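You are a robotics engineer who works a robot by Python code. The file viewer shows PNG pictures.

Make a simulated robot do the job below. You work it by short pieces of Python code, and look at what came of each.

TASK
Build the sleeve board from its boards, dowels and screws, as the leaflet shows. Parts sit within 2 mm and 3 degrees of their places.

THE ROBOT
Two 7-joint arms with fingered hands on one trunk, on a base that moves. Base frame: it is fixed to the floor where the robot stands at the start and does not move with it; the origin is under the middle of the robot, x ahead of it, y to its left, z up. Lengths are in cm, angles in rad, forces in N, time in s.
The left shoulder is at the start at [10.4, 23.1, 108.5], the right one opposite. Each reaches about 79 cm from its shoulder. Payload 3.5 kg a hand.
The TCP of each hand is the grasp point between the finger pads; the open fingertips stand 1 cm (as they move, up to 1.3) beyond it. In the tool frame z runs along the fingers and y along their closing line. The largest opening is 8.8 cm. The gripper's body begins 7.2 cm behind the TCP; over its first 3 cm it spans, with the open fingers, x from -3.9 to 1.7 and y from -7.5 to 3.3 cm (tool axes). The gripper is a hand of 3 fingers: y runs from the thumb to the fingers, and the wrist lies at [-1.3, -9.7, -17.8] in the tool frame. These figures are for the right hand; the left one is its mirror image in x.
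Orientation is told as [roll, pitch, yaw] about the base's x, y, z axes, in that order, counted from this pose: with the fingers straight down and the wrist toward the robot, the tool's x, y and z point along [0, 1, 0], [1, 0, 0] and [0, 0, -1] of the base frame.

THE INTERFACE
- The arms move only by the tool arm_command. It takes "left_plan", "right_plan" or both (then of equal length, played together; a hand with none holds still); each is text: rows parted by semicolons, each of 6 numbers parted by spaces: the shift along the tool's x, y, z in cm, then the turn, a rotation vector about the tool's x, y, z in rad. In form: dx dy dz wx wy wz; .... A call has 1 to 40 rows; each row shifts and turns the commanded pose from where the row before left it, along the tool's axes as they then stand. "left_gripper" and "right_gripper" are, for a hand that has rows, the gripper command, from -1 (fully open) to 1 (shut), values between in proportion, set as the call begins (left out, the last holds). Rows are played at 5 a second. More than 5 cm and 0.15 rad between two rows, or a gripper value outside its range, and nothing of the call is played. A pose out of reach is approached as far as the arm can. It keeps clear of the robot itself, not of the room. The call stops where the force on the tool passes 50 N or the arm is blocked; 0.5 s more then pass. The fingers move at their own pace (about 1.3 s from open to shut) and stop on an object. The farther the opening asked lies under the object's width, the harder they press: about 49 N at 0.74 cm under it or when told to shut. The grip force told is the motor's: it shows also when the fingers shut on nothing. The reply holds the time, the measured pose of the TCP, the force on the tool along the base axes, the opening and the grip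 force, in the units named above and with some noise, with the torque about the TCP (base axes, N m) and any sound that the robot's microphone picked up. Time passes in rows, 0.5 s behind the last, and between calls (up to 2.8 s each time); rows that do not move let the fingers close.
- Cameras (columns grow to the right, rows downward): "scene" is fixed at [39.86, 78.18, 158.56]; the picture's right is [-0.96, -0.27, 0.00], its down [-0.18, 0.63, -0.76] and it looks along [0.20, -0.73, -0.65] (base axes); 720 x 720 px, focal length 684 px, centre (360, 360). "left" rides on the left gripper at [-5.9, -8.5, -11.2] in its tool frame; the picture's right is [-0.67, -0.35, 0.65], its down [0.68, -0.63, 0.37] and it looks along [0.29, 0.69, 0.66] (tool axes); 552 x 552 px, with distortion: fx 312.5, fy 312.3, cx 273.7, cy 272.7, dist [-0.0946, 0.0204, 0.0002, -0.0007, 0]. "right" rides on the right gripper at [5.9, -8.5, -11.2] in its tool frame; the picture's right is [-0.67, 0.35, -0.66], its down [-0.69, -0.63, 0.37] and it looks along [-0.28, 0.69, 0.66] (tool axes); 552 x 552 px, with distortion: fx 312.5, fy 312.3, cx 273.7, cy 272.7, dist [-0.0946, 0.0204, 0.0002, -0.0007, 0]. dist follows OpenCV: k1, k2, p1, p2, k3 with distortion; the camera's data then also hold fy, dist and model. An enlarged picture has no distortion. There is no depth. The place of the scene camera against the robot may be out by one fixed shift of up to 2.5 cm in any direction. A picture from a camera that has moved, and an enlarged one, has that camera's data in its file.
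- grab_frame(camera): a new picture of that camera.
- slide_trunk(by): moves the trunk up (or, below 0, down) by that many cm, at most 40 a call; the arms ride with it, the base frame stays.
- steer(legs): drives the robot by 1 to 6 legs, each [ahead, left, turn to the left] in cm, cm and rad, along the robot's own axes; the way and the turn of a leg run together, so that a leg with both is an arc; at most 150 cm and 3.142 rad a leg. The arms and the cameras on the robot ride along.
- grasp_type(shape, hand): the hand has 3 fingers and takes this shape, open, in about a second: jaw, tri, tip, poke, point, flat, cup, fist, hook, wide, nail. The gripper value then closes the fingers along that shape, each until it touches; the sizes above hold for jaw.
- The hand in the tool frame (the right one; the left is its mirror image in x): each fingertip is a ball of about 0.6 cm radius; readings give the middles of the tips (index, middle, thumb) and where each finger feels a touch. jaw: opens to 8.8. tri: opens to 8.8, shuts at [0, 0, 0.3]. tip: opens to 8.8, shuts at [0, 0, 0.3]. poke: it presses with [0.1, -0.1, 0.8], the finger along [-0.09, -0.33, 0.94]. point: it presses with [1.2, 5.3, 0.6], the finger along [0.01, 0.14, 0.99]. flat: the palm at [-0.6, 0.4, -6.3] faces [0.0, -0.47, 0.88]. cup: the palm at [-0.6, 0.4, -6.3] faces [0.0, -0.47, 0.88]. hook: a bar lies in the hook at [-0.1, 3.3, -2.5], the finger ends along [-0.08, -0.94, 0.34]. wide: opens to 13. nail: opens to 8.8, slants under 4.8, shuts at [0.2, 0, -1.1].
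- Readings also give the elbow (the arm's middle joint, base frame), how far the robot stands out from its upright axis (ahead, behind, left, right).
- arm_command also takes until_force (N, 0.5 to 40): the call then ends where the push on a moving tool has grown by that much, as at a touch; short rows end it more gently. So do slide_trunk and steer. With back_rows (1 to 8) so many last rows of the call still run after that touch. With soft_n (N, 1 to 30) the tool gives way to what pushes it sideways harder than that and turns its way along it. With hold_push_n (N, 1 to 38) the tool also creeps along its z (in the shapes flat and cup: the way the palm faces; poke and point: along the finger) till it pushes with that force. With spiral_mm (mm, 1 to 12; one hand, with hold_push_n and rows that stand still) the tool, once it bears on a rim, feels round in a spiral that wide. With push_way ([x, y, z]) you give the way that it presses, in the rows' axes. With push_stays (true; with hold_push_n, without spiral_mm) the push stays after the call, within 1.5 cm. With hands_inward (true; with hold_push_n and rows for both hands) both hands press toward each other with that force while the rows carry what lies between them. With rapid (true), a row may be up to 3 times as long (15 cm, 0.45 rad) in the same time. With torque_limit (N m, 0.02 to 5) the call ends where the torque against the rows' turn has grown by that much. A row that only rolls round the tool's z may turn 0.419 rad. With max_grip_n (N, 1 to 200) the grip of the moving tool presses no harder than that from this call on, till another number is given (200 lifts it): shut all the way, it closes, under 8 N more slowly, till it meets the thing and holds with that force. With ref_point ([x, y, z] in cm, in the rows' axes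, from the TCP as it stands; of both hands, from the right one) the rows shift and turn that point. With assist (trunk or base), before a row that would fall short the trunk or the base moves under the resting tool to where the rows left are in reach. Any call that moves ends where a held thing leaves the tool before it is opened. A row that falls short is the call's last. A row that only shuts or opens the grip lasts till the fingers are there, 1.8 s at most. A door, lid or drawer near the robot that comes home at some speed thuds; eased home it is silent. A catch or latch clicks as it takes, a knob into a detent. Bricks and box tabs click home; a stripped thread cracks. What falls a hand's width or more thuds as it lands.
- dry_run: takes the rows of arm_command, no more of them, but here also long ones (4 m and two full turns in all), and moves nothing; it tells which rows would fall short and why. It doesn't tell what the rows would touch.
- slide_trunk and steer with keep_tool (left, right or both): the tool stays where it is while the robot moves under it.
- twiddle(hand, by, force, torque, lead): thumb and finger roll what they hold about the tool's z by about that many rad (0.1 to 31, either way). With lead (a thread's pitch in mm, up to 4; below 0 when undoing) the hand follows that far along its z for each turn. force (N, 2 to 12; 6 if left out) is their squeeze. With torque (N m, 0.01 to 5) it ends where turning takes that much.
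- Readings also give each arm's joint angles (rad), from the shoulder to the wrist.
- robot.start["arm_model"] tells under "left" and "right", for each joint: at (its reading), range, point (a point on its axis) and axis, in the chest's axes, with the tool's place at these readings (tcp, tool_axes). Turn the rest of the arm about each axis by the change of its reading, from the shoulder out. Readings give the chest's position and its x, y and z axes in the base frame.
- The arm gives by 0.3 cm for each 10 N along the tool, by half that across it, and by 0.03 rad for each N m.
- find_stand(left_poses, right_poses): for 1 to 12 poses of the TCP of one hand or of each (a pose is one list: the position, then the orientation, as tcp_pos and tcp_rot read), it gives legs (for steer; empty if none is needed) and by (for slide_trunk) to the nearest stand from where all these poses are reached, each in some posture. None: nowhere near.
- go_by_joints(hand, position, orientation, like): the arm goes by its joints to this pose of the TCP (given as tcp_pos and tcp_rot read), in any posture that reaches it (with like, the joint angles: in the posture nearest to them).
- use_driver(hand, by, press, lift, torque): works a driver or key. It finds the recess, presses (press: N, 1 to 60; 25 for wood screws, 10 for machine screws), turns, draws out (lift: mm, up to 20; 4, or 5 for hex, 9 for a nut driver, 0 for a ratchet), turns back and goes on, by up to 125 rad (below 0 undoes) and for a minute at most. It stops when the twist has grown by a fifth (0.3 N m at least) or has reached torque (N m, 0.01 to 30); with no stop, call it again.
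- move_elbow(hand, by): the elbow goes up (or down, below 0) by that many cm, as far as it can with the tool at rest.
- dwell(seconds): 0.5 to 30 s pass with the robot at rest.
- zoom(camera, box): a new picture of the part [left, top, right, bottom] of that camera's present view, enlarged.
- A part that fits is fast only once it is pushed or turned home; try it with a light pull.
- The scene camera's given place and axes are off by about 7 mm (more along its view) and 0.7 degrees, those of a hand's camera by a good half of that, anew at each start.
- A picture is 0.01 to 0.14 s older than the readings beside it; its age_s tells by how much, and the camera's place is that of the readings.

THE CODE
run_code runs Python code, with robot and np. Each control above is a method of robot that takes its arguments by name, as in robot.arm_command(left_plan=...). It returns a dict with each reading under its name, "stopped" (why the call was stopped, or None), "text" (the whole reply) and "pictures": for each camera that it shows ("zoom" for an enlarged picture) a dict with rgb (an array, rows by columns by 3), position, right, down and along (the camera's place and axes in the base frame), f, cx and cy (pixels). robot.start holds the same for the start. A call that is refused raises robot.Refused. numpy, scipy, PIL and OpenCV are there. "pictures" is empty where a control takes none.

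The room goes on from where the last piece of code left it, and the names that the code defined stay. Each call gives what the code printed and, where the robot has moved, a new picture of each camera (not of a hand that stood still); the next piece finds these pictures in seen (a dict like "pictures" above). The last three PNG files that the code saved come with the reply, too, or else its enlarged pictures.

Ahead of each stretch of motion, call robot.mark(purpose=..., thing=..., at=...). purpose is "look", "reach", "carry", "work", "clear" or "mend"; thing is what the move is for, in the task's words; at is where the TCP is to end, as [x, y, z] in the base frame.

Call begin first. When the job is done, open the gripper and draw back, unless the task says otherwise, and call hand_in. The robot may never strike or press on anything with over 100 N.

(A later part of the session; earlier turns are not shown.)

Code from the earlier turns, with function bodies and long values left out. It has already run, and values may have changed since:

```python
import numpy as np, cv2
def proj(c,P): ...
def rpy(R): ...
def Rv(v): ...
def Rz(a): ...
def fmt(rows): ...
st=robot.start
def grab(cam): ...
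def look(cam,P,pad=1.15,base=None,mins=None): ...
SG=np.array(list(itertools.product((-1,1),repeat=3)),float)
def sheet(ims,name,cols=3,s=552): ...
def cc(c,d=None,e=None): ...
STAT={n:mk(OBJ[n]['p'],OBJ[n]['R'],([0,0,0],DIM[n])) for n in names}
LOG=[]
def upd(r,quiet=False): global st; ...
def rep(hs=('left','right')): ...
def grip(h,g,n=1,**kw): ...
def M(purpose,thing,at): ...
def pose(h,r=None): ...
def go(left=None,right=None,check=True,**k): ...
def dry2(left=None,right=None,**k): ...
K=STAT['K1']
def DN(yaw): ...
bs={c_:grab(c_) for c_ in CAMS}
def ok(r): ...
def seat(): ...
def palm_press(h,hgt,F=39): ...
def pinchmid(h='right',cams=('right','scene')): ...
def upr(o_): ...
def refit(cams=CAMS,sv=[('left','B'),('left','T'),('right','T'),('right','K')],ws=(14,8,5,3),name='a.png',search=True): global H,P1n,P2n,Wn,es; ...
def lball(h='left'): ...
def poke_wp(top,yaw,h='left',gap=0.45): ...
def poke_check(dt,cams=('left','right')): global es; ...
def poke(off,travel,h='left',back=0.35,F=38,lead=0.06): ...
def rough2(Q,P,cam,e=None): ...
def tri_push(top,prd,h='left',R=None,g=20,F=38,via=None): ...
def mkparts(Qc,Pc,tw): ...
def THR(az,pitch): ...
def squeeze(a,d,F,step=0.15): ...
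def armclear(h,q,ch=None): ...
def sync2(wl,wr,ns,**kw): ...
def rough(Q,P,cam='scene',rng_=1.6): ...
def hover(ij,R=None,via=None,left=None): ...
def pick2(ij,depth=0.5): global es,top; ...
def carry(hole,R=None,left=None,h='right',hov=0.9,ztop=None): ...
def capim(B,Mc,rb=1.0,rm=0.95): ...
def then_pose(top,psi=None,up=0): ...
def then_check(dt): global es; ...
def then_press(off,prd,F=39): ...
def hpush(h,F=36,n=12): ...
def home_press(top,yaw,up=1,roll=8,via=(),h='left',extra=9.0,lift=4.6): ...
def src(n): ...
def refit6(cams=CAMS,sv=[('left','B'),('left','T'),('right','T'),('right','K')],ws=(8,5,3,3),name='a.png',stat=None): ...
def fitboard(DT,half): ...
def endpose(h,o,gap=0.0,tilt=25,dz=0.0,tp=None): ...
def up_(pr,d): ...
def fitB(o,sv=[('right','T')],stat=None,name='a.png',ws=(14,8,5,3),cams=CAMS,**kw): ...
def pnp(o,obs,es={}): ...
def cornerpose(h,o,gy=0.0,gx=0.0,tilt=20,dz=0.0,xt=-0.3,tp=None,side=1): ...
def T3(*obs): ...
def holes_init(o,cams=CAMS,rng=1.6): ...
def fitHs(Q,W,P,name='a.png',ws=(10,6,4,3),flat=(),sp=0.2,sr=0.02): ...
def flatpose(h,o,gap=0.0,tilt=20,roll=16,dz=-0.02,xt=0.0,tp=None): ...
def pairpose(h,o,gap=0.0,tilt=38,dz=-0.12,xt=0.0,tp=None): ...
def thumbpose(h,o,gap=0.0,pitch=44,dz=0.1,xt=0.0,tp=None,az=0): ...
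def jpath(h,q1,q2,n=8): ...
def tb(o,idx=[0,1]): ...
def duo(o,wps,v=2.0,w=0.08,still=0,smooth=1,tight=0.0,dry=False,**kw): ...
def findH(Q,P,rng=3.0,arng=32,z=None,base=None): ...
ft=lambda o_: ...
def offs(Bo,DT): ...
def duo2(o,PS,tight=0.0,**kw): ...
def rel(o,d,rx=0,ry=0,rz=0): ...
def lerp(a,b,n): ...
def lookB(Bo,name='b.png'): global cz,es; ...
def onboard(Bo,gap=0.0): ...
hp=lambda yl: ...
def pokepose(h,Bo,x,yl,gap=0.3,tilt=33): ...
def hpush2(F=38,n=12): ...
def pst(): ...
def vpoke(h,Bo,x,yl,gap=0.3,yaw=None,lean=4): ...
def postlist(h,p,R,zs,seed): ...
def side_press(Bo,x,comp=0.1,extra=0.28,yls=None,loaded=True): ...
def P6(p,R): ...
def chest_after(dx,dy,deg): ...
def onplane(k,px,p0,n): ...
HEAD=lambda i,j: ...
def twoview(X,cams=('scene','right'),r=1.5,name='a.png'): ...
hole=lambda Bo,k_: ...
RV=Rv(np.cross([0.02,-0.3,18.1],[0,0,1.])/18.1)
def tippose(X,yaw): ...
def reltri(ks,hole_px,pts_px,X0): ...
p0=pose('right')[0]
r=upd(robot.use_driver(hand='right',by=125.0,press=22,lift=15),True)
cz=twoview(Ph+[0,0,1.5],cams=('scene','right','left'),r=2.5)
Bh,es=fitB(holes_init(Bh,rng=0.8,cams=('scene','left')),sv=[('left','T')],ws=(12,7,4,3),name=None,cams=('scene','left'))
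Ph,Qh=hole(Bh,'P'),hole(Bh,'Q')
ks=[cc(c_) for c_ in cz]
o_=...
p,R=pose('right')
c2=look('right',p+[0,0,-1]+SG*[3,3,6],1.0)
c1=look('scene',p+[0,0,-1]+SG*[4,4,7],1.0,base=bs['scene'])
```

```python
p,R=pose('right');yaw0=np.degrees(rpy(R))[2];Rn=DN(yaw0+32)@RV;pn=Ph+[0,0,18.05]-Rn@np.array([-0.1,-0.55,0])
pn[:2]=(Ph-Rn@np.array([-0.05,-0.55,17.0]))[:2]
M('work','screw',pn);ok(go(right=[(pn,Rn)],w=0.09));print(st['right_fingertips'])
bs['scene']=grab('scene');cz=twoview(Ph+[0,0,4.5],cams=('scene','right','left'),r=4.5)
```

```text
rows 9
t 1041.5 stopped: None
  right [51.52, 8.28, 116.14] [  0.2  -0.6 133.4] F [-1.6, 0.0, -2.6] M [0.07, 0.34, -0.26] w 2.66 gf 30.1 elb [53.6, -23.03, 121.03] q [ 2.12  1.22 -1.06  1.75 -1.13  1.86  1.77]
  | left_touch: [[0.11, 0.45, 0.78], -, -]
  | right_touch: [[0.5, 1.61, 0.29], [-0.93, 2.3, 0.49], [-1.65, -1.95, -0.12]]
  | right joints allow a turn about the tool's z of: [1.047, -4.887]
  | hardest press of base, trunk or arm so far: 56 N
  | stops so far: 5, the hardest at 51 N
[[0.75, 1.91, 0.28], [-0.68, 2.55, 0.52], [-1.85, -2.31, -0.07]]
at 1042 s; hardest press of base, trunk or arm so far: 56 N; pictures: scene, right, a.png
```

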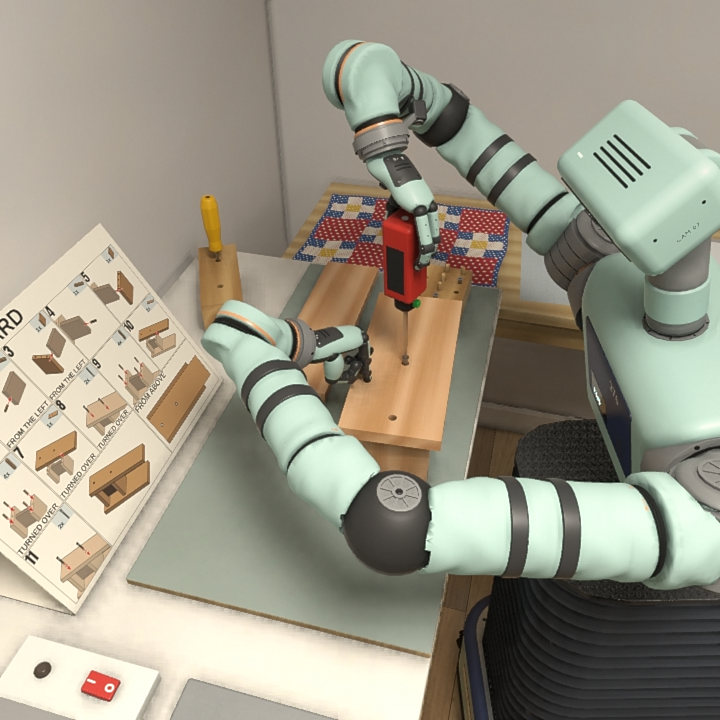

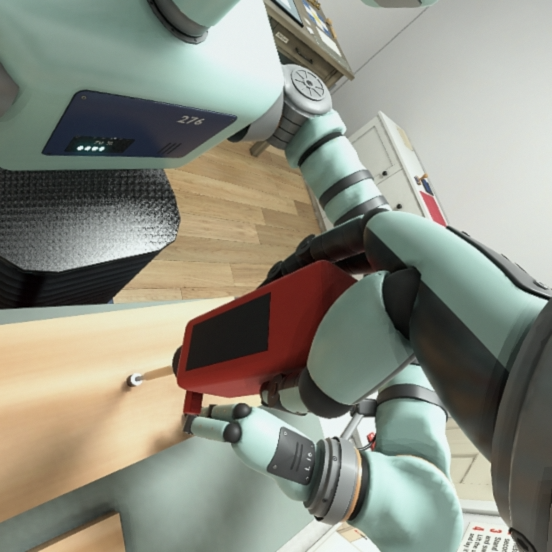

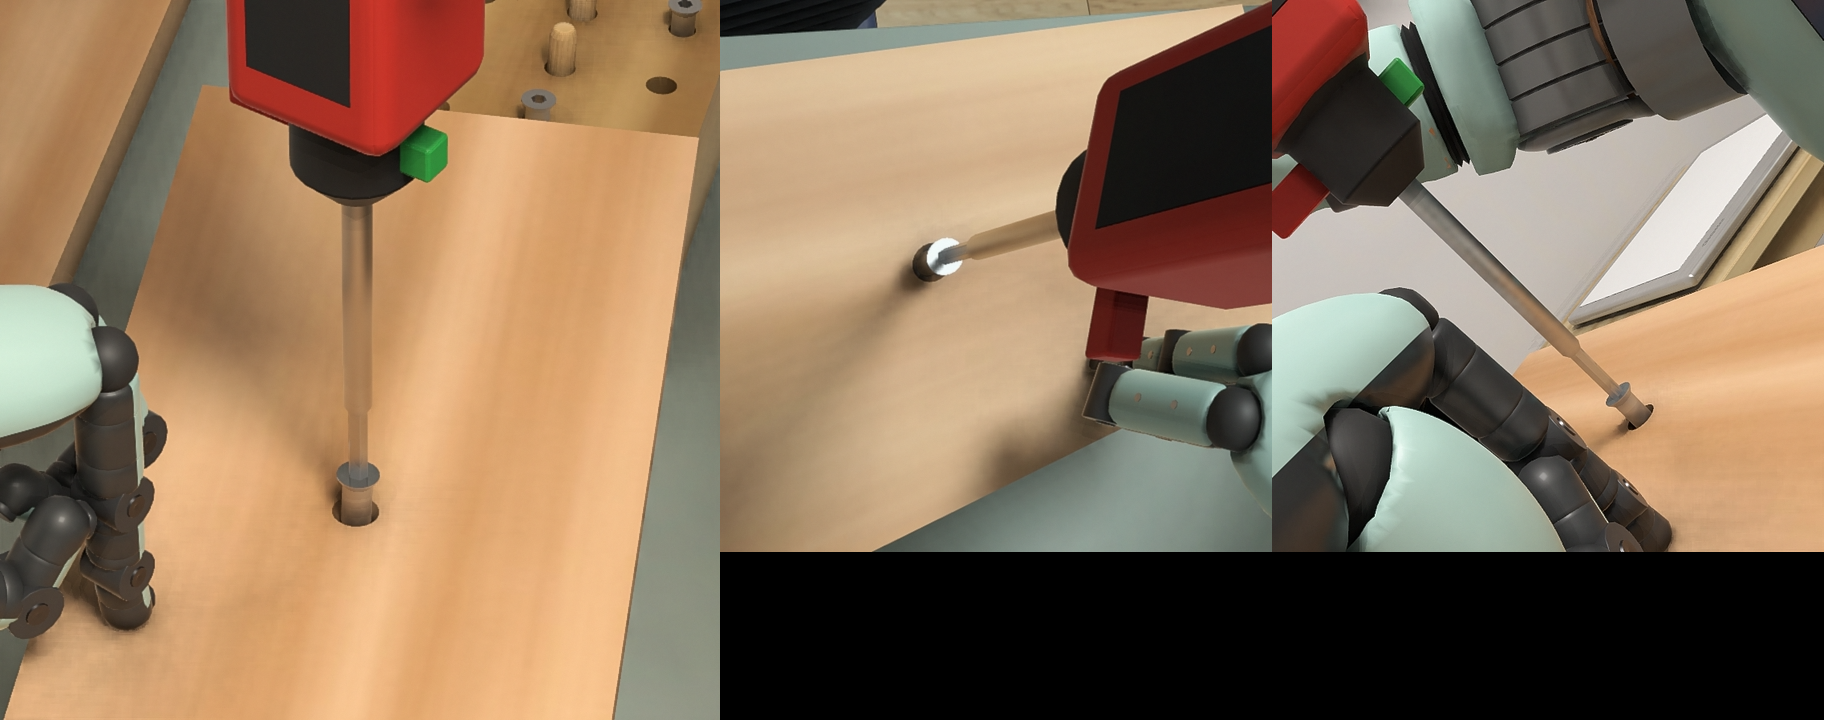

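```python
rep()
print(st['text'])
s0=grab('scene');r0=grab('right');l0=grab('left')
c1=look('scene',np.array([51.5,8.2,108])+SG*13,1.0,base=s0)
c2=look('scene',Ph+np.array([0,0,1.5])+SG*3,1.0,base=s0)
c3=look('left',Ph+np.array([0,0,1.5])+SG*2,1.0,base=l0)
sheet([s0['rgb'],c1['rgb'],c2['rgb'],r0['rgb'],l0['rgb'],c3['rgb']],'a.png',3,600)
```

```text
t 1041.5 stopped: None
  left [56.2, 13.11, 98.61] [  -6.4  -21.3 -124.4] F [-1.2, -0.4, 20.6] M [-0.14, 0.11, -0.01] w 0.0 gf 0.1 elb [45.52, 42.63, 109.45] q [ 1.84  0.51 -1.23  1.19 -1.1   1.85  1.22]
  right [51.52, 8.28, 116.14] [  0.2  -0.6 133.4] F [-1.6, 0.0, -2.6] M [0.07, 0.34, -0.26] w 2.66 gf 30.1 elb [53.6, -23.03, 121.03] q [ 2.12  1.22 -1.06  1.75 -1.13  1.86  1.77]
  | left_touch: [[0.11, 0.45, 0.78], -, -]
  | right_touch: [[0.5, 1.61, 0.29], [-0.93, 2.3, 0.49], [-1.65, -1.95, -0.12]]
  | right joints allow a turn about the tool's z of: [1.047, -4.887]
  | hardest press of base, trunk or arm so far: 56 N
  | stops so far: 5, the hardest at 51 N
clock: 1041.5
left_tcp_pos: [56.2, 13.11, 98.61]
left_tcp_rot: [-0.112, -0.372, -2.172]
left_contact_force: [-1.2, -0.4, 20.6]
left_still pressing with: 20
left_ft_torque: [-0.14, 0.11, -0.01]
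left_grip_width: 0.0
left_gripper_force: 0.1
left_shape: poke
left_fingertips: [[-0.06, 0.35, 0.24], [0.72, -0.35, -3.98], [-0.54, -0.21, -3.35]]
left_touch: [[0.11, 0.45, 0.78], -, -]
left_joint angles: [1.836, 0.511, -1.232, 1.194, -1.103, 1.854, 1.216]
left_elbow: [45.52, 42.63, 109.45]
right_tcp_pos: [51.52, 8.28, 116.14]
right_tcp_rot: [0.004, -0.01, 2.329]
right_contact_force: [-1.6, 0.0, -2.6]
right_ft_torque: [0.07, 0.34, -0.26]
right_grip_width: 2.66
right_gripper_force: 30.1
right_shape: jaw
right_fingertips: [[0.75, 1.91, 0.28], [-0.68, 2.55, 0.52], [-1.85, -2.31, -0.07]]
right_touch: [[0.5, 1.61, 0.29], [-0.93, 2.3, 0.49], [-1.65, -1.95, -0.12]]
right_joint angles: [2.122, 1.218, -1.063, 1.754, -1.127, 1.864, 1.772]
right_elbow: [53.6, -23.03, 121.03]
right joints allow a turn about the tool's z of: [1.047, -4.887]
trunk travel left (down, up): [-14.6, 30.9]
robot x, y, heading: [12.33, 7.66, 0.269]
stands out: [63.5, 26.3, 31.4, 47.9]
chest position: [17.08, 9.22, 106.32]
chest axes: [[0.9327, 0.2606, -0.2494], [-0.2691, 0.9631, 0.0002], [0.2403, 0.0669, 0.9684]]
hardest press of base, trunk or arm so far: 56 N
stops so far: 5, the hardest at 51 N
at 1042 s; hardest press of base, trunk or arm so far: 56 N; pictures: a.png
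```

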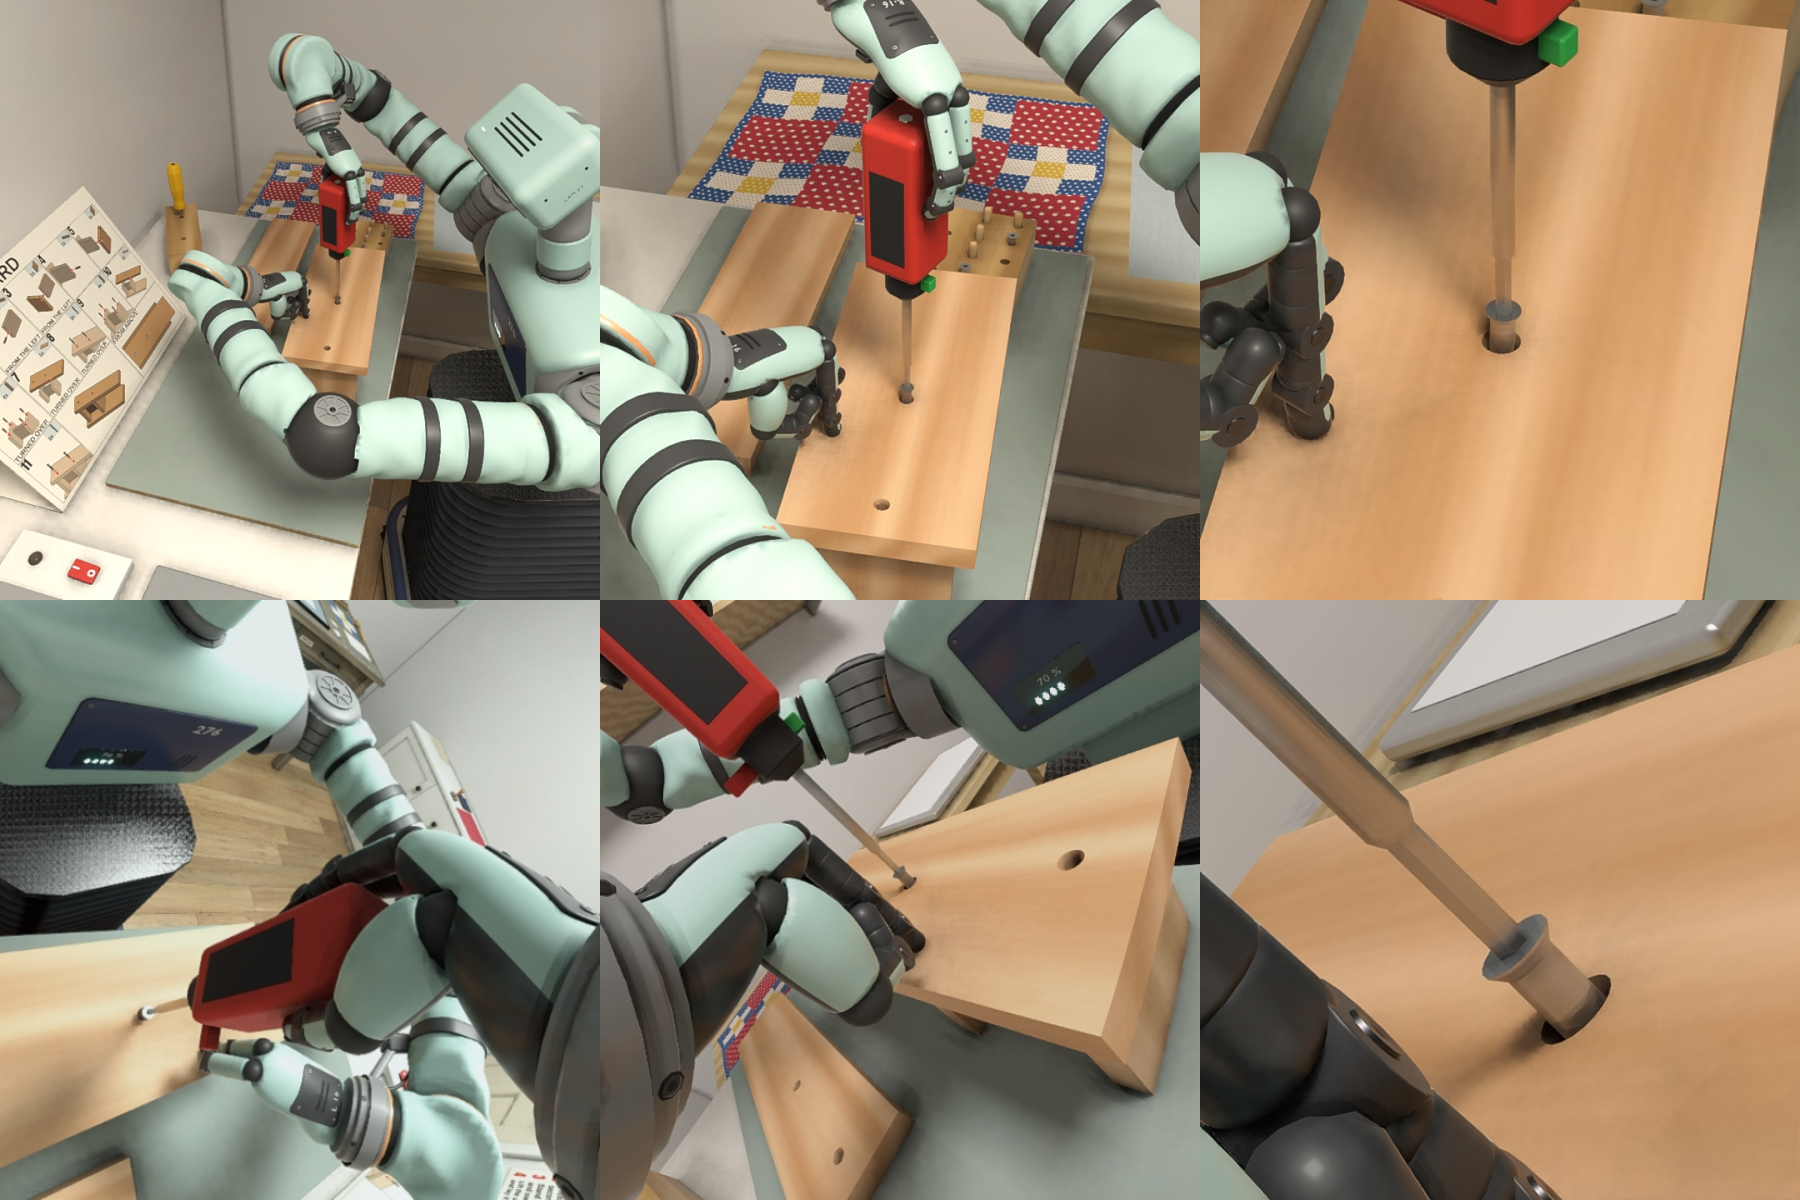

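```python
for L in LOG[-22:]:
    t=L['text'].split('\n')
    known=('clock','left_','right_','trunk travel','robot x','stands out','chest','right joints','hardest','stops so')
    print(L['clock'],L.get('right_tcp_pos'),np.degrees(L['right_tcp_rot']).round(1),'F',L['right_contact_force'],'M',L['right_ft_torque'],'w',L['right_grip_width'],L['right_gripper_force'],L['right_fingertips'])
    for l in t:
        if not l.startswith(known): print('    |',l)
```

```text
942.8 [66.52, -19.74, 116.63] [-0.7  1.1 25.3] F [-0.3, -0.5, 0.0] M [-0.01, 0.03, 0.02] w 7.94 0.0 [[0.48, 4.91, 0.29], [-0.89, 4.56, 0.24], [0.01, -4.68, 0.23]]
945.9 [74.89, -2.82, 116.55] [-0.7  1.3 41.1] F [0.2, 0.1, -0.1] M [0.0, 0.0, 0.03] w 8.43 0.1 [[0.49, 4.9, 0.2], [-0.86, 4.97, 0.38], [0.03, -5.08, 0.09]]
948.9 [88.17, -9.48, 104.41] [ 0.2 -0.3 26.9] F [-0.2, -0.2, 0.2] M [-0.01, 0.0, -0.02] w 6.23 0.1 [[0.53, 3.79, 0.28], [-0.89, 3.73, 0.32], [-0.01, -3.96, 0.2]]
950.4 [88.17, -9.48, 104.4] [ 0.2 -0.3 26.9] F [-0.8, 0.2, -0.6] M [0.01, 0.03, 0.05] w 3.56 49.3 [[0.51, 2.26, 0.32], [-0.99, 2.4, 0.32], [0.02, -2.52, 0.17]]
952.2 [88.34, -9.48, 111.91] [ 0.2 -0.3 26.9] F [0.2, 0.6, -3.8] M [0.02, 0.01, 0.0] w 2.57 48.8 [[0.6, 2.22, 0.36], [-0.76, 2.22, 0.24], [0.0, -2.48, 0.25]]
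955.8 [54.54, -22.71, 112.35] [ 0.   0.3 84.9] F [1.0, 0.2, -3.0] M [0.03, 0.0, 0.01] w 2.37 49.1 [[0.6, 2.08, 0.31], [-0.91, 2.36, 0.22], [-0.62, -2.48, 0.18]]
956.8 [54.55, -22.74, 112.37] [ 0.   0.3 84.9] F [-1.1, -0.4, -3.3] M [0.03, 0.0, -0.01] w 2.32 49.1 [[0.31, 2.14, 0.29], [-0.93, 1.92, 0.27], [1.0, -2.48, 0.21]]
957.7 [54.55, -22.74, 112.37] [ 0.   0.3 84.9] F [0.0, -0.4, -3.9] M [0.0, -0.01, 0.01] w 2.7 19.1 [[0.62, 2.07, 0.29], [-0.76, 2.31, 0.25], [-0.45, -2.73, 0.21]]
958.2 [54.55, -22.74, 112.37] [ 0.   0.3 84.9] F [0.4, -0.6, -3.2] M [-0.02, 0.01, -0.02] w 3.08 18.1 [[0.44, 2.25, 0.29], [-0.92, 2.22, 0.27], [-0.03, -2.74, 0.17]]
958.7 [54.55, -22.74, 112.37] [ 0.   0.3 84.9] F [0.2, -0.5, -3.2] M [0.02, 0.0, -0.03] w 3.16 18.4 [[0.5, 2.24, 0.39], [-0.92, 2.22, 0.27], [-0.03, -2.74, 0.17]]
959.5 [54.54, -22.53, 111.08] [ 0.   0.3 84.9] F [-0.4, -0.2, -2.7] M [0.05, 0.0, 0.01] w 3.16 18.2 [[0.5, 2.24, 0.39], [-0.92, 2.22, 0.27], [-0.03, -2.74, 0.17]]
988.1 [54.26, -22.98, 111.79] [-0.2 -1.4 84.9] F [0.0, -0.2, -3.3] M [0.04, 0.03, 0.03] w 3.2 18.2 [[0.5, 2.24, 0.39], [-0.92, 2.22, 0.27], [-0.03, -2.74, 0.17]]
    | turned: 0.0
992.4 [52.17, 8.54, 122.28] [ -0.1  -1.1 100. ] F [0.3, 0.1, -4.0] M [0.04, 0.01, -0.02] w 3.2 17.6 [[0.5, 2.24, 0.39], [-0.92, 2.22, 0.27], [-0.03, -2.74, 0.17]]
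994.0 [52.17, 8.53, 122.29] [ -0.1  -1.1 100. ] F [-0.1, 0.3, -4.3] M [-0.01, -0.01, -0.02] w 3.2 17.5 [[0.5, 2.24, 0.39], [-0.92, 2.22, 0.27], [-0.03, -2.74, 0.17]]
    | left joints allow a turn about the tool's z of: [0.698, -1.222]
995.3 [52.17, 8.52, 122.34] [ -0.1  -1.  100. ] F [-0.2, 0.6, -3.7] M [0.04, 0.0, -0.01] w 3.2 18.5 [[0.5, 2.24, 0.39], [-0.92, 2.22, 0.27], [-0.03, -2.74, 0.17]]
    | left joints allow a turn about the tool's z of: [0.698, -1.222]
998.6 [51.98, 8.41, 118.59] [ -0.1  -1.  100. ] F [0.0, -0.6, -0.2] M [0.01, -0.02, 0.0] w 3.18 18.9 [[0.5, 2.24, 0.39], [-0.92, 2.22, 0.27], [-0.03, -2.74, 0.17]]
    | stopped in row 13 (right hand): the force on the tool changed by as much as was asked; the commanded pose now lies on the row's line, as far along as the tool got
999.5 [51.99, 8.39, 118.6] [ -0.1  -0.9 100.1] F [0.4, 0.2, -0.8] M [-0.08, 0.04, 0.06] w 2.87 30.0 [[0.03, 2.09, 0.33], [-1.04, 2.04, 0.29], [-0.14, -2.75, 0.32]]
1000.2 [51.97, 8.4, 118.6] [ -0.1  -0.9 100.1] F [0.6, 0.3, -1.9] M [-0.06, 0.01, 0.05] w 2.87 30.4 [[0.07, 2.13, 0.3], [-1.04, 2.04, 0.29], [-0.09, -2.77, 0.17]]
1001.0 [51.97, 8.39, 118.6] [ -0.1  -0.9 100. ] F [-0.5, -1.0, -0.1] M [-0.01, 0.02, -0.01] w 2.86 30.5 [[0.0, 2.18, 0.23], [-1.11, 2.24, 0.26], [-0.25, -2.74, 0.23]]
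1001.8 [51.97, 8.39, 118.6] [ -0.1  -1.  100. ] F [-0.4, -0.8, -1.1] M [0.0, 0.0, -0.01] w 2.86 30.0 [[0.0, 2.18, 0.23], [-1.11, 2.24, 0.26], [-0.25, -2.74, 0.23]]
1038.4 [51.92, 8.27, 116.06] [  1.   -3.3 102.8] F [-1.2, 0.8, -4.6] M [0.2, 0.27, 0.41] w 2.76 29.9 [[0.82, 1.75, 0.22], [-0.74, 2.86, 0.48], [-2.07, -2.19, -0.22]]
    | turned: 0.0
    | stopped: the driver has come to a stand: the screw is home, or wants a harder push
1041.5 [51.52, 8.28, 116.14] [  0.2  -0.6 133.4] F [-1.6, 0.0, -2.6] M [0.07, 0.34, -0.26] w 2.66 30.1 [[0.75, 1.91, 0.28], [-0.68, 2.55, 0.52], [-1.85, -2.31, -0.07]]
at 1042 s; hardest press of base, trunk or arm so far: 56 N; pictures: none, as the robot has not moved
```

```python
ks=twoview(Ph+np.array([0,0,4.5]),('scene','left'),r=3.6)
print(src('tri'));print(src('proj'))
for k_ in ks: print(k_['rgb'].shape,proj(k_,np.array([Ph,Ph+[0,0,1.1],Ph+[0,0,7]])).round(1))
```

```text
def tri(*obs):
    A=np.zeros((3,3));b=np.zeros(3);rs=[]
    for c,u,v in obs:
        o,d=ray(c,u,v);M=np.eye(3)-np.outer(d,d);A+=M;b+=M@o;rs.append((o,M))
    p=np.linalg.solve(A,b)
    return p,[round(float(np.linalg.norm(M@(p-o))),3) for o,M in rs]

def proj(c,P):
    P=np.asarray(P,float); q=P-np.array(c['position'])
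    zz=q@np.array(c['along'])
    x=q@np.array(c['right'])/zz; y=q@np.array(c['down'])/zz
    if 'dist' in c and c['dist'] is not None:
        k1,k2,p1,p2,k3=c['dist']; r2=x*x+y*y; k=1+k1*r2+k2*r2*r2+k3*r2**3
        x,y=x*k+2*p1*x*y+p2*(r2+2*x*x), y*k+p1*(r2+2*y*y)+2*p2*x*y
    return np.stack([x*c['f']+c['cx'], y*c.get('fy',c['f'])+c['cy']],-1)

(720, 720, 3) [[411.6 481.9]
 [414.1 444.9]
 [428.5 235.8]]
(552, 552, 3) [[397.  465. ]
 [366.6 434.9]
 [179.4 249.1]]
at 1042 s; hardest press of base, trunk or arm so far: 56 N; pictures: a.png
```

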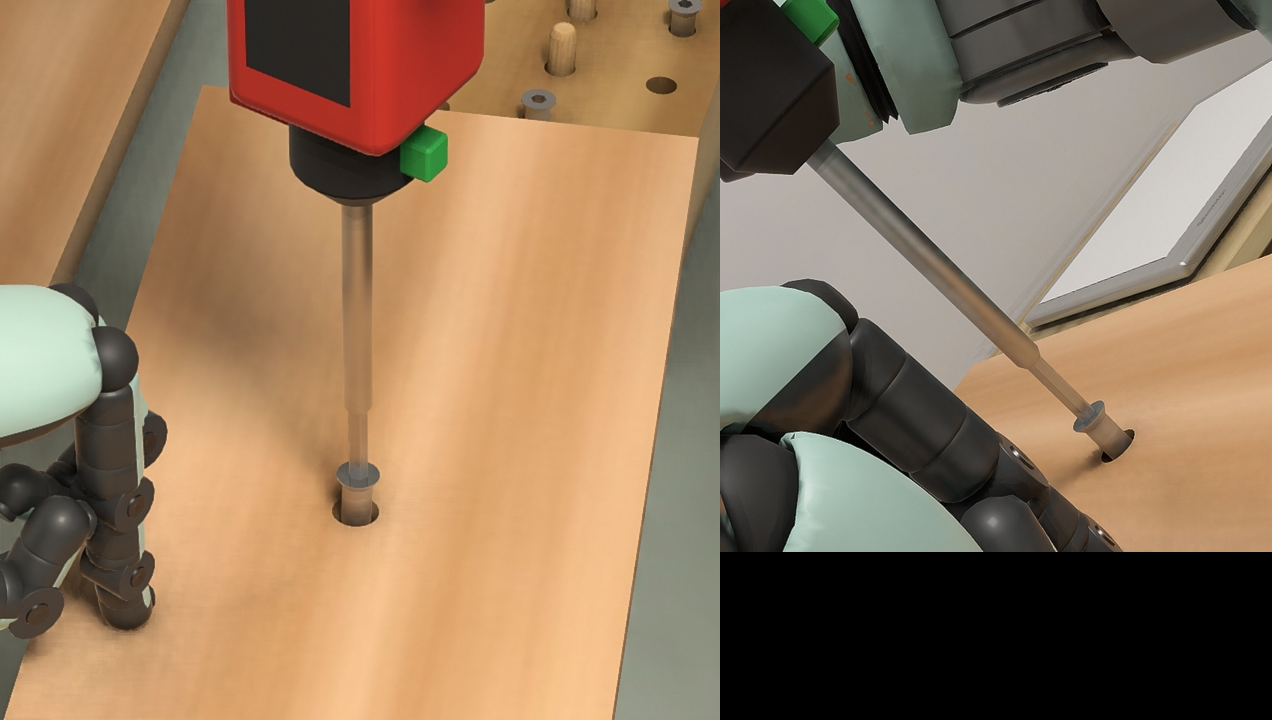

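```python
kk=[cc(k_) for k_ in ks]
o=reltri(kk,[(356,512),(397,445)],[[(358,474),(369,416)],[(357,200),(99,152)]],Ph)
d=o[1]-o[0];print(d/np.linalg.norm(d),np.degrees(np.arctan2(d[:2],d[2])))
p,R=pose('right');print('axis at TCP height',Ph+o[0]+d/d[2]*(p[2]-Ph[2]-o[0][2]),p)
```

```text
[-0.01  -0.036  1.081] [0.032, 0.032]
[0.266 0.529 9.321] [0.085, 0.085]
[0.033 0.068 0.997] [1.919 3.92 ]
axis at TCP height [ 52.337   9.151 116.14 ] [ 51.52   8.28 116.14]
at 1042 s; hardest press of base, trunk or arm so far: 56 N; pictures: none, as the robot has not moved
```

```python
def upright_about(h,tip,d,frac=1.0):
    p,R=pose(h);d=d/np.linalg.norm(d);ax=np.cross(d,[0,0,1.]);Q_=Rv(ax/np.linalg.norm(ax)*np.arcsin(np.linalg.norm(ax))*frac)
    return tip+Q_@(p-tip),Q_@R
tipP=Ph+np.array([0,0,0.8])
P_=upright_about('right',tipP,d,0.9);print(P_[0],np.degrees(rpy(P_[1])))
M('work','screw',P_[0]-[0,0,1.1])
ok(go(right=[P_],v=0.4,w=0.03))
r=hpush('right',28,8);rep(('right',));print(st['right_fingertips'])
ks=twoview(Ph+np.array([0,0,4.5]),('scene','left'),r=3.6)
```

```text
[ 50.998   7.212 116.108] [ -3.45   -1.946 133.523]
rows 5
t 1043.1 stopped: None
  right [51.0, 7.14, 116.13] [ -3.6  -2.2 133.4] F [-2.4, 1.4, -1.7] M [0.19, 0.33, -0.42] w 2.63 gf 30.1 elb [53.0, -25.2, 120.45] q [ 2.09  1.29 -1.02  1.83 -1.09  1.79  1.78]
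  | left_touch: [[0.12, 0.47, 0.85], -, -]
  | right_touch: [[0.52, 1.58, 0.3], [-0.86, 2.23, 0.46], [-1.75, -1.91, -0.08]]
  | right joints allow a turn about the tool's z of: [1.047, -4.887]
  | hardest press of base, trunk or arm so far: 56 N
  | stops so far: 5, the hardest at 51 N
clock: 1045.2
left_tcp_pos: [56.24, 13.08, 98.61]
left_tcp_rot: [-0.11, -0.368, -2.17]
left_contact_force: [3.5, -2.4, 18.5]
left_mean force: [1.93, -1.23, 19.36]
left_still pressing with: 20
left_ft_torque: [-0.14, 0.06, 0.04]
left_grip_width: 0.0
left_gripper_force: 0.0
left_shape: poke
left_fingertips: [[-0.06, 0.35, 0.24], [0.72, -0.35, -3.98], [-0.54, -0.21, -3.35]]
left_touch: [[0.12, 0.45, 0.82], -, -]
left_joint angles: [1.838, 0.51, -1.236, 1.183, -1.105, 1.857, 1.21]
left_elbow: [45.43, 42.37, 109.35]
right_tcp_pos: [50.74, 7.08, 115.1]
right_tcp_rot: [-0.05, -0.051, 2.372]
right_con
t 1045.2 stopped: None
  right [50.74, 7.08, 115.1] [ -2.9  -2.9 135.9] F [-6.7, -0.6, 17.4] M [0.08, 0.85, 0.97] w 2.78 gf 30.3 elb [53.03, -25.25, 119.94] q [ 2.05  1.29 -1.02  1.84 -1.08  1.79  1.73]
  | left_touch: [[0.12, 0.45, 0.82], -, -]
  | right_touch: [[0.36, 1.48, 0.18], [-0.8, 2.5, 0.42], [-1.57, -2.45, -2.86]]
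  | right joints allow a turn about the tool's z of: [0.873, -5.061]
  | hardest press of base, trunk or arm so far: 56 N
  | stops so far: 5, the hardest at 51 N
[[0.45, 1.73, 0.23], [-0.7, 2.71, 0.44], [-2.64, -1.88, -0.57]]
at 1047 s; hardest press of base, trunk or arm so far: 56 N; pictures: scene, right, a.png
```

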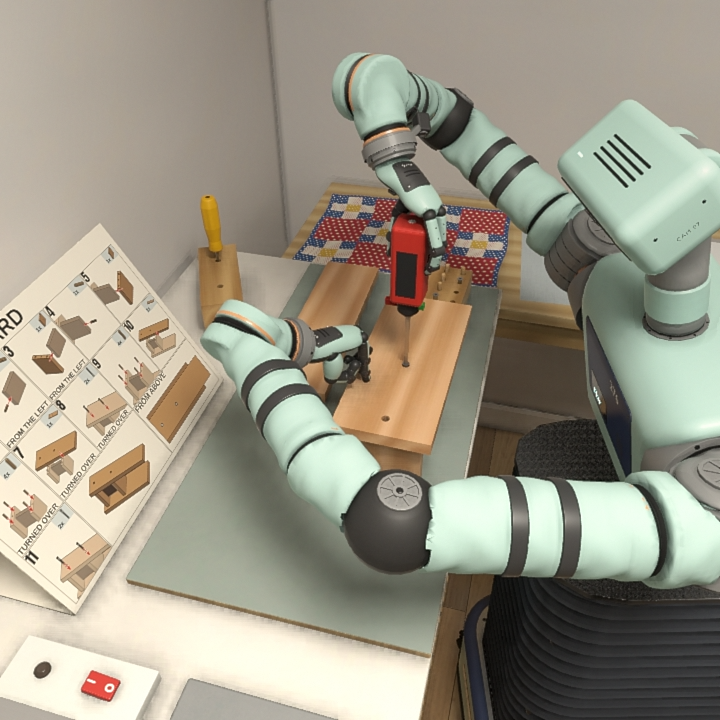

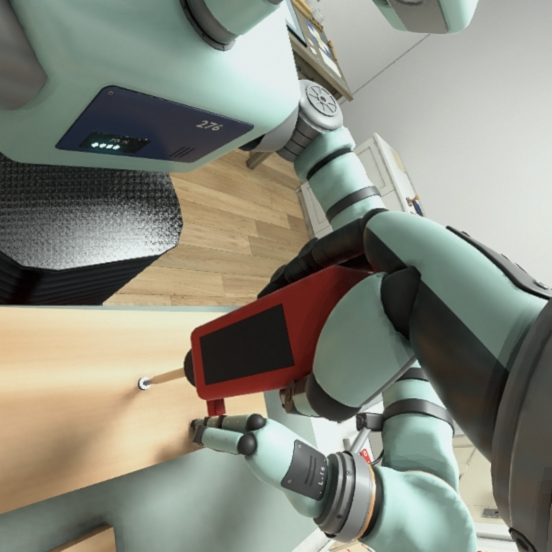

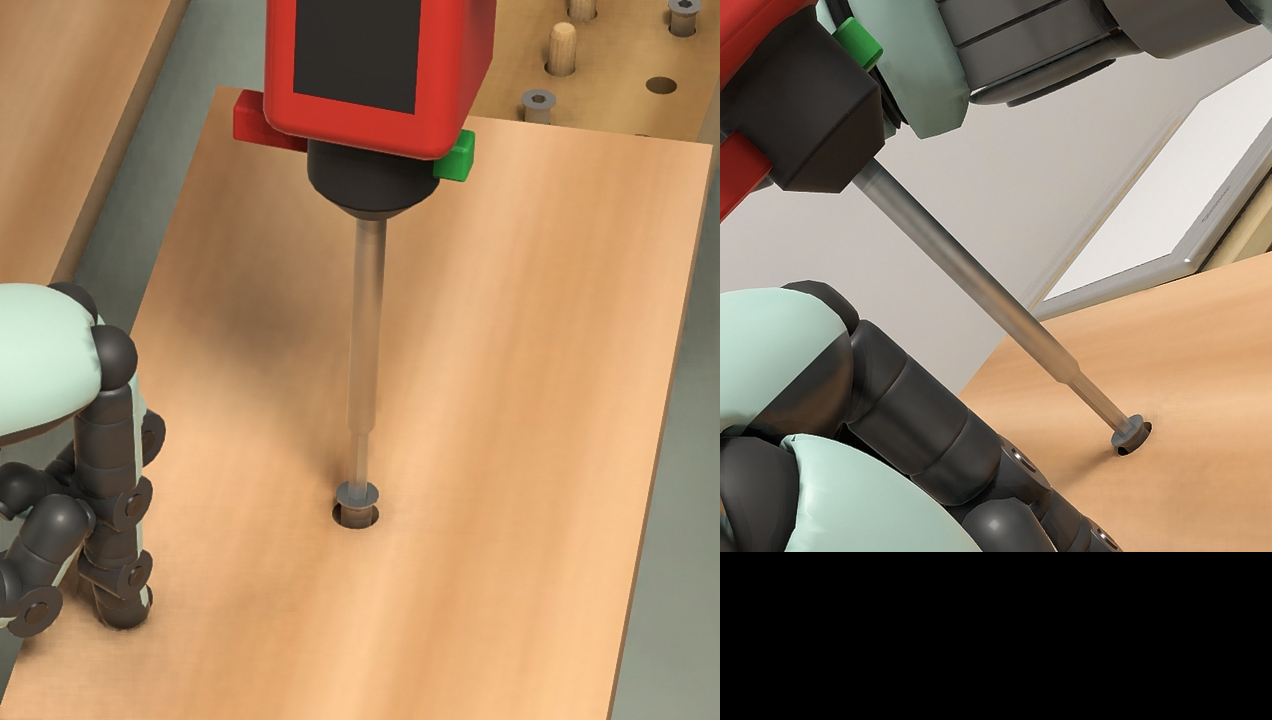

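```python
r=upd(robot.dwell(seconds=0.5));print(st['right_fingertips'],r.get('right_mean force'))
ks=twoview(Ph+np.array([0,0,4.5]),('scene','left'),r=3.6)
s0=grab('scene')
c1=look('scene',np.array([51.5,8.2,115])+SG*6,1.0,base=s0);r0=grab('right')
sheet([c1['rgb'],r0['rgb']],'b.png',2,720)
```

```text
t 1047.4 stopped: None
  left [56.5, 13.07, 98.51] [  -6.2  -21.  -124.3] F [5.9, -1.5, 18.1] M [-0.14, 0.06, 0.04] w 0.0 gf 0.1 elb [45.43, 42.37, 109.35] q [ 1.84  0.51 -1.23  1.19 -1.1   1.85  1.22]
  right [50.8, 7.2, 114.62] [ -2.5  -3.  136. ] F [-5.8, 0.9, 11.1] M [0.22, 0.55, 0.49] w 2.95 gf 29.8 elb [53.32, -25.34, 119.94] q [ 2.05  1.29 -1.02  1.85 -1.07  1.79  1.74]
  | left_touch: [[0.12, 0.48, 0.73], -, -]
  | right_touch: [[0.31, 1.61, 0.17], [-0.78, 2.53, 0.36], [-2.46, -1.72, -0.41]]
  | hardest press of base, trunk or arm so far: 56 N
  | stops so far: 5, the hardest at 51 N
[[0.45, 1.73, 0.23], [-0.7, 2.71, 0.44], [-2.56, -1.94, -0.37]] [-6.24, -0.26, 7.15]
at 1048 s; hardest press of base, trunk or arm so far: 56 N; pictures: scene, a.png, b.png
```

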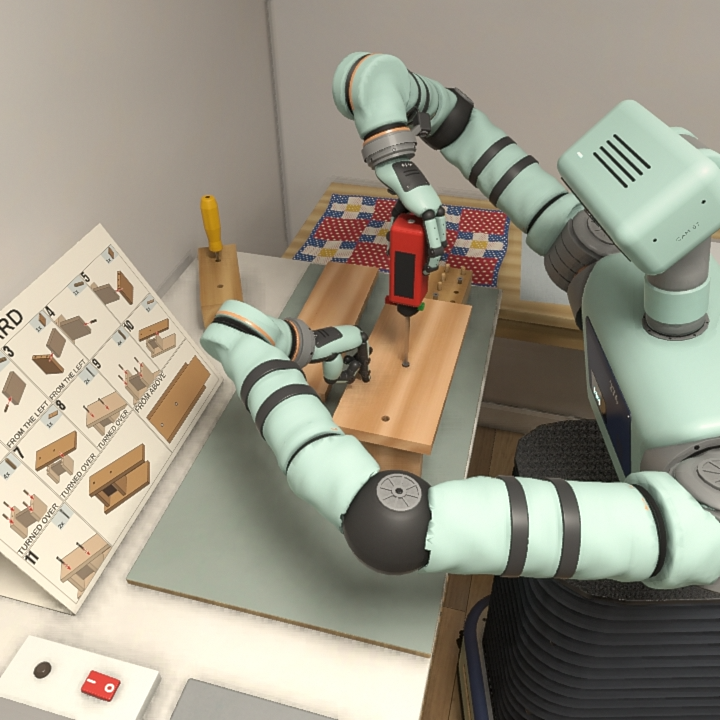

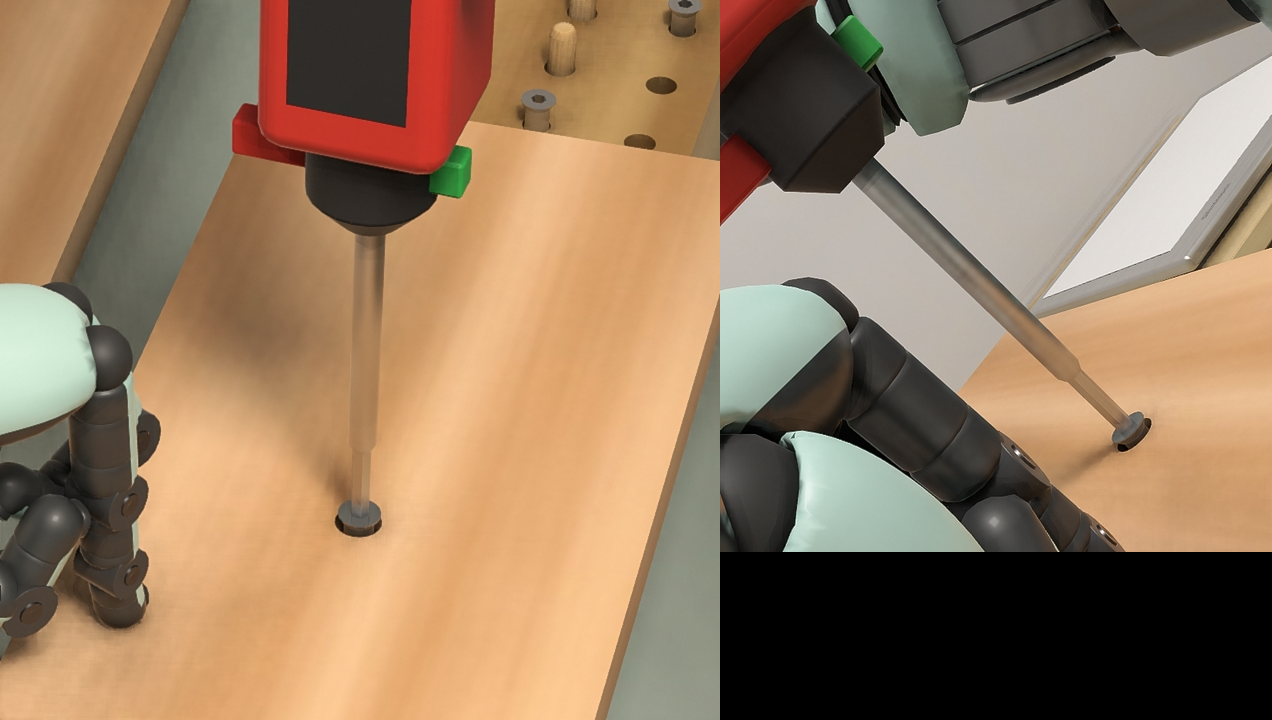

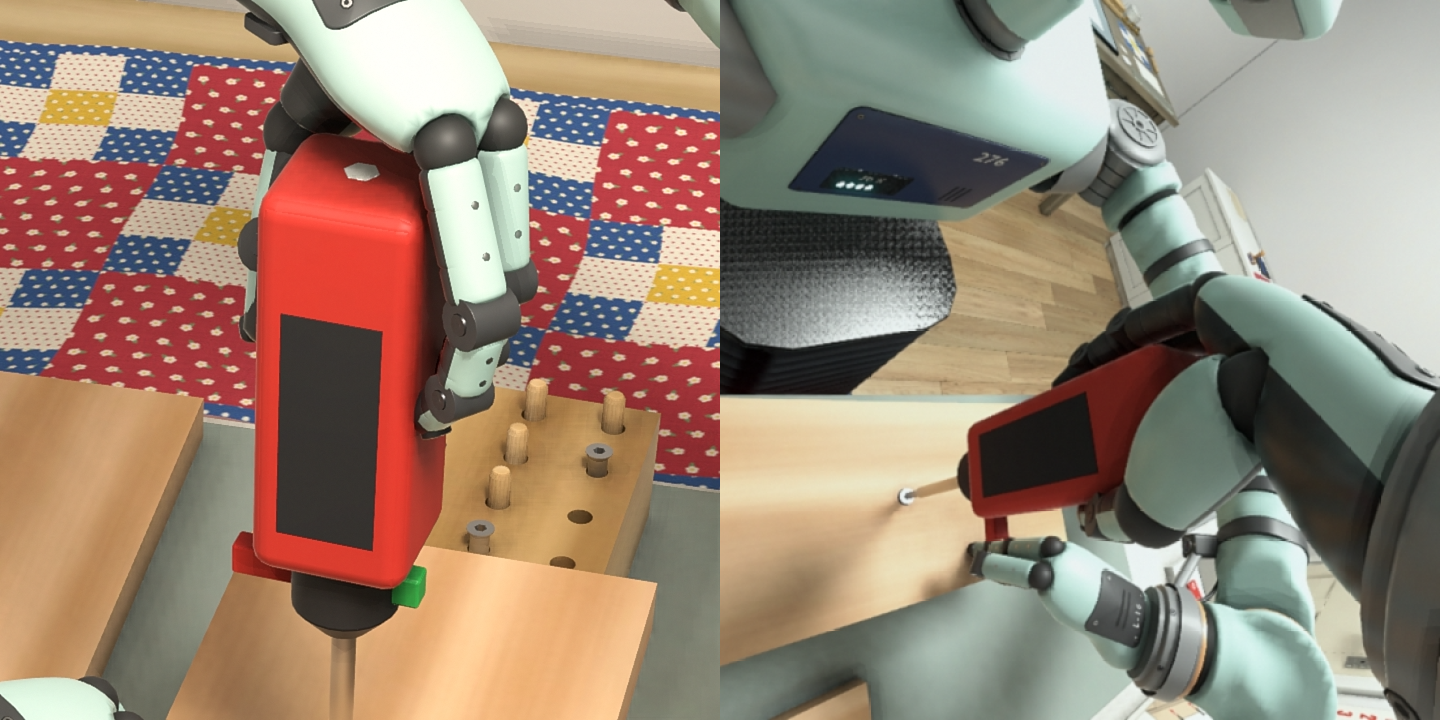

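```python
B0=dict(Bh,R=Rz(-6.5)@Bh['R']);B0['p']=Ph+np.array([-0.05,0.25,0])-B0['R']@np.array([0,1.3,0.9])
Bh,es=fitB(B0,sv=[('scene','T')] if False else [],stat={'T':STAT['T'],'K':K},name='a.png')
Ph=hole(Bh,'P');Qh=hole(Bh,'Q');print(Ph,Qh)
```

```text
B [51.586  7.105 97.125] d [-0.068  0.137  0.039] drot [ 0.01 -0.16  1.43] sd [0.012 0.052 0.046] [0.06 0.15 0.04]
 e left [-0.025  0.013  0.   ] [-0.3 -0.1 -0.2]
 e right [ 0.047  0.093 -0.056] [-1.2 -0.  -1. ]
  [('s:B', 7, 0.04), ('l:B', 6, 0.06), ('r:B', 2, 0.06)]
B [51.586  7.105 97.125] [-0.02  0.14 -1.47]
[51.622  8.404 98.025] [51.899 19.201 98.021]
at 1048 s; hardest press of base, trunk or arm so far: 56 N; pictures: a.png
```

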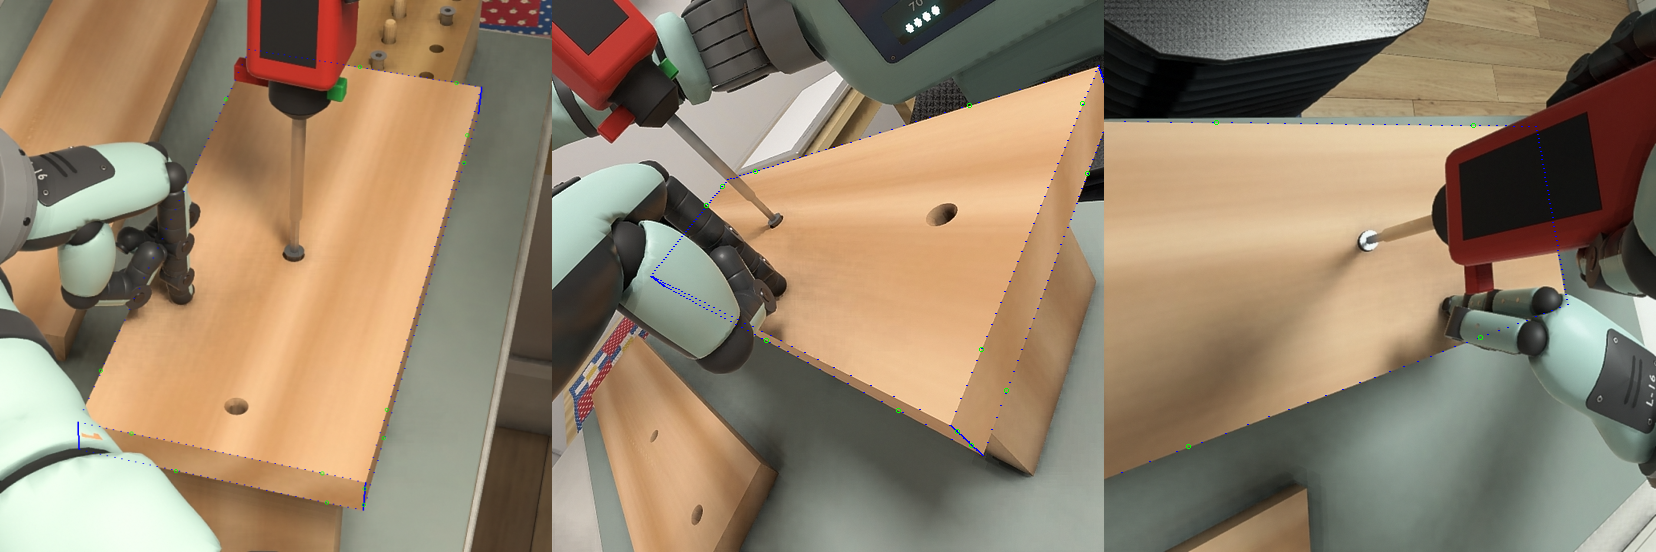

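```python
pl,Rl=pose('left');pr,Rr=pose('right')
Pn=vpoke('left',Bh,1.6,12.1,gap=0.0,yaw=-118,lean=2);print(Pn[0],np.degrees(rpy(Pn[1])))
wl=[(pl+[0,0,1.6],Rl),(Pn[0]+[0,0,1.7],Pn[1]),(Pn[0]+[0,0,0.8],Pn[1])]
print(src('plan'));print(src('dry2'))
```

```text
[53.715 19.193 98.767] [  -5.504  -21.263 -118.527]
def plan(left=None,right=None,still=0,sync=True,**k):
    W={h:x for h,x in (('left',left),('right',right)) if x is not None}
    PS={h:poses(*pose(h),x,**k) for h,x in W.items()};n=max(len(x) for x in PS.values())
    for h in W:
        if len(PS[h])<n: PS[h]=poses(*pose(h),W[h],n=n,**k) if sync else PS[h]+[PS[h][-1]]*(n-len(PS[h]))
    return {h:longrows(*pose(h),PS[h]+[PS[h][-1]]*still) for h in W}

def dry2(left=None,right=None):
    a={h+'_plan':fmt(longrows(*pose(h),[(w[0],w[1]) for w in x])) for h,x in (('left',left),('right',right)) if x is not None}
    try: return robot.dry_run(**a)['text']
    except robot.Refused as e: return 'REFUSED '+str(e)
at 1048 s; hardest press of base, trunk or arm so far: 56 N; pictures: none, as the robot has not moved
```

```python
print(dry2(left=wl))
M('work','base board',Pn[0])
ok(go(left=wl,right=[(pr+[-0.35,0.15,0.25],Rr)],v=2.0))
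print(st['right_fingertips'])
r=ok(upd(robot.arm_command(left_plan=fmt([np.zeros(6)]*9),hold_push_n=32,push_way=list(pose('left')[1].T@np.array([0,0,-1.])),push_stays=True)))
ks=twoview(Ph+np.array([0,0,4.5]),('scene','left'),r=3.6)
```

```text
every row is in reach
left fingertips at the last pose, as now bent (base frame): [[53.4, 19.0, 98.6], [55.4, 20.2, 102.3], [54.2, 20.6, 101.9]]
rows 7
t 1049.5 stopped: None
  left [53.58, 19.11, 98.89] [  -5.6  -21.  -118.7] F [-0.1, 0.2, -0.2] M [0.02, 0.03, -0.04] w 0.0 gf 0.1 elb [41.6, 49.92, 108.86] q [ 1.74  0.78 -1.17  1.5  -1.06  1.72  1.36]
  right [51.02, 7.25, 114.93] [ -4.   -0.6 134.2] F [2.0, 1.7, 8.7] M [-0.09, 0.02, -0.06] w 2.38 gf 30.0 elb [52.98, -25.36, 120.33] q [ 2.08  1.29 -1.02  1.87 -1.1   1.77  1.78]
  | right_touch: [[0.4, 1.13, 0.25], [-0.84, 2.0, 0.41], [-2.19, -2.19, -0.15]]
  | left joints allow a turn about the tool's z of: [4.887, -1.222]
  | right joints allow a turn about the tool's z of: [0.873, -5.061]
  | hardest press of base, trunk or arm so far: 56 N
  | stops so far: 5, the hardest at 51 N
[[0.58, 1.32, 0.18], [-0.72, 2.27, 0.57], [-2.29, -2.44, -0.29]]
t 1052.0 stopped: None
  left [53.65, 19.23, 93.5] [  -5.7  -21.  -118.7] F [0.2, -0.6, -0.1] M [0.01, 0.0, -0.02] w 0.0 gf 0.0 elb [41.75, 50.13, 106.4] q [ 1.66  0.76 -1.21  1.52 -1.09  1.65  1.32]
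  right [50.9, 7.15, 114.48] [ -3.8  -1.7 134. ] F [-1.0, -0.2, -3.1] M [-0.01, 0.04, -0.01] w 2.26 gf 30.0 elb [52.74, -25.39, 120.24] q [ 2.06  1.3  -1.01  1.88 -1.09  1.75  1.79]
  | right_touch: [[0.87, 0.87, 0.08], [-0.89, 2.22, 0.4], [-2.44, -1.93, -0.28]]
  | left joints allow a turn about the tool's z of: [4.887, -1.222]
  | hardest press of base, trunk or arm so far: 56 N
  | stops so far: 5, the hardest at 51 N
at 1052 s; hardest press of base, trunk or arm so far: 56 N; pictures: scene, right, left, a.png
```

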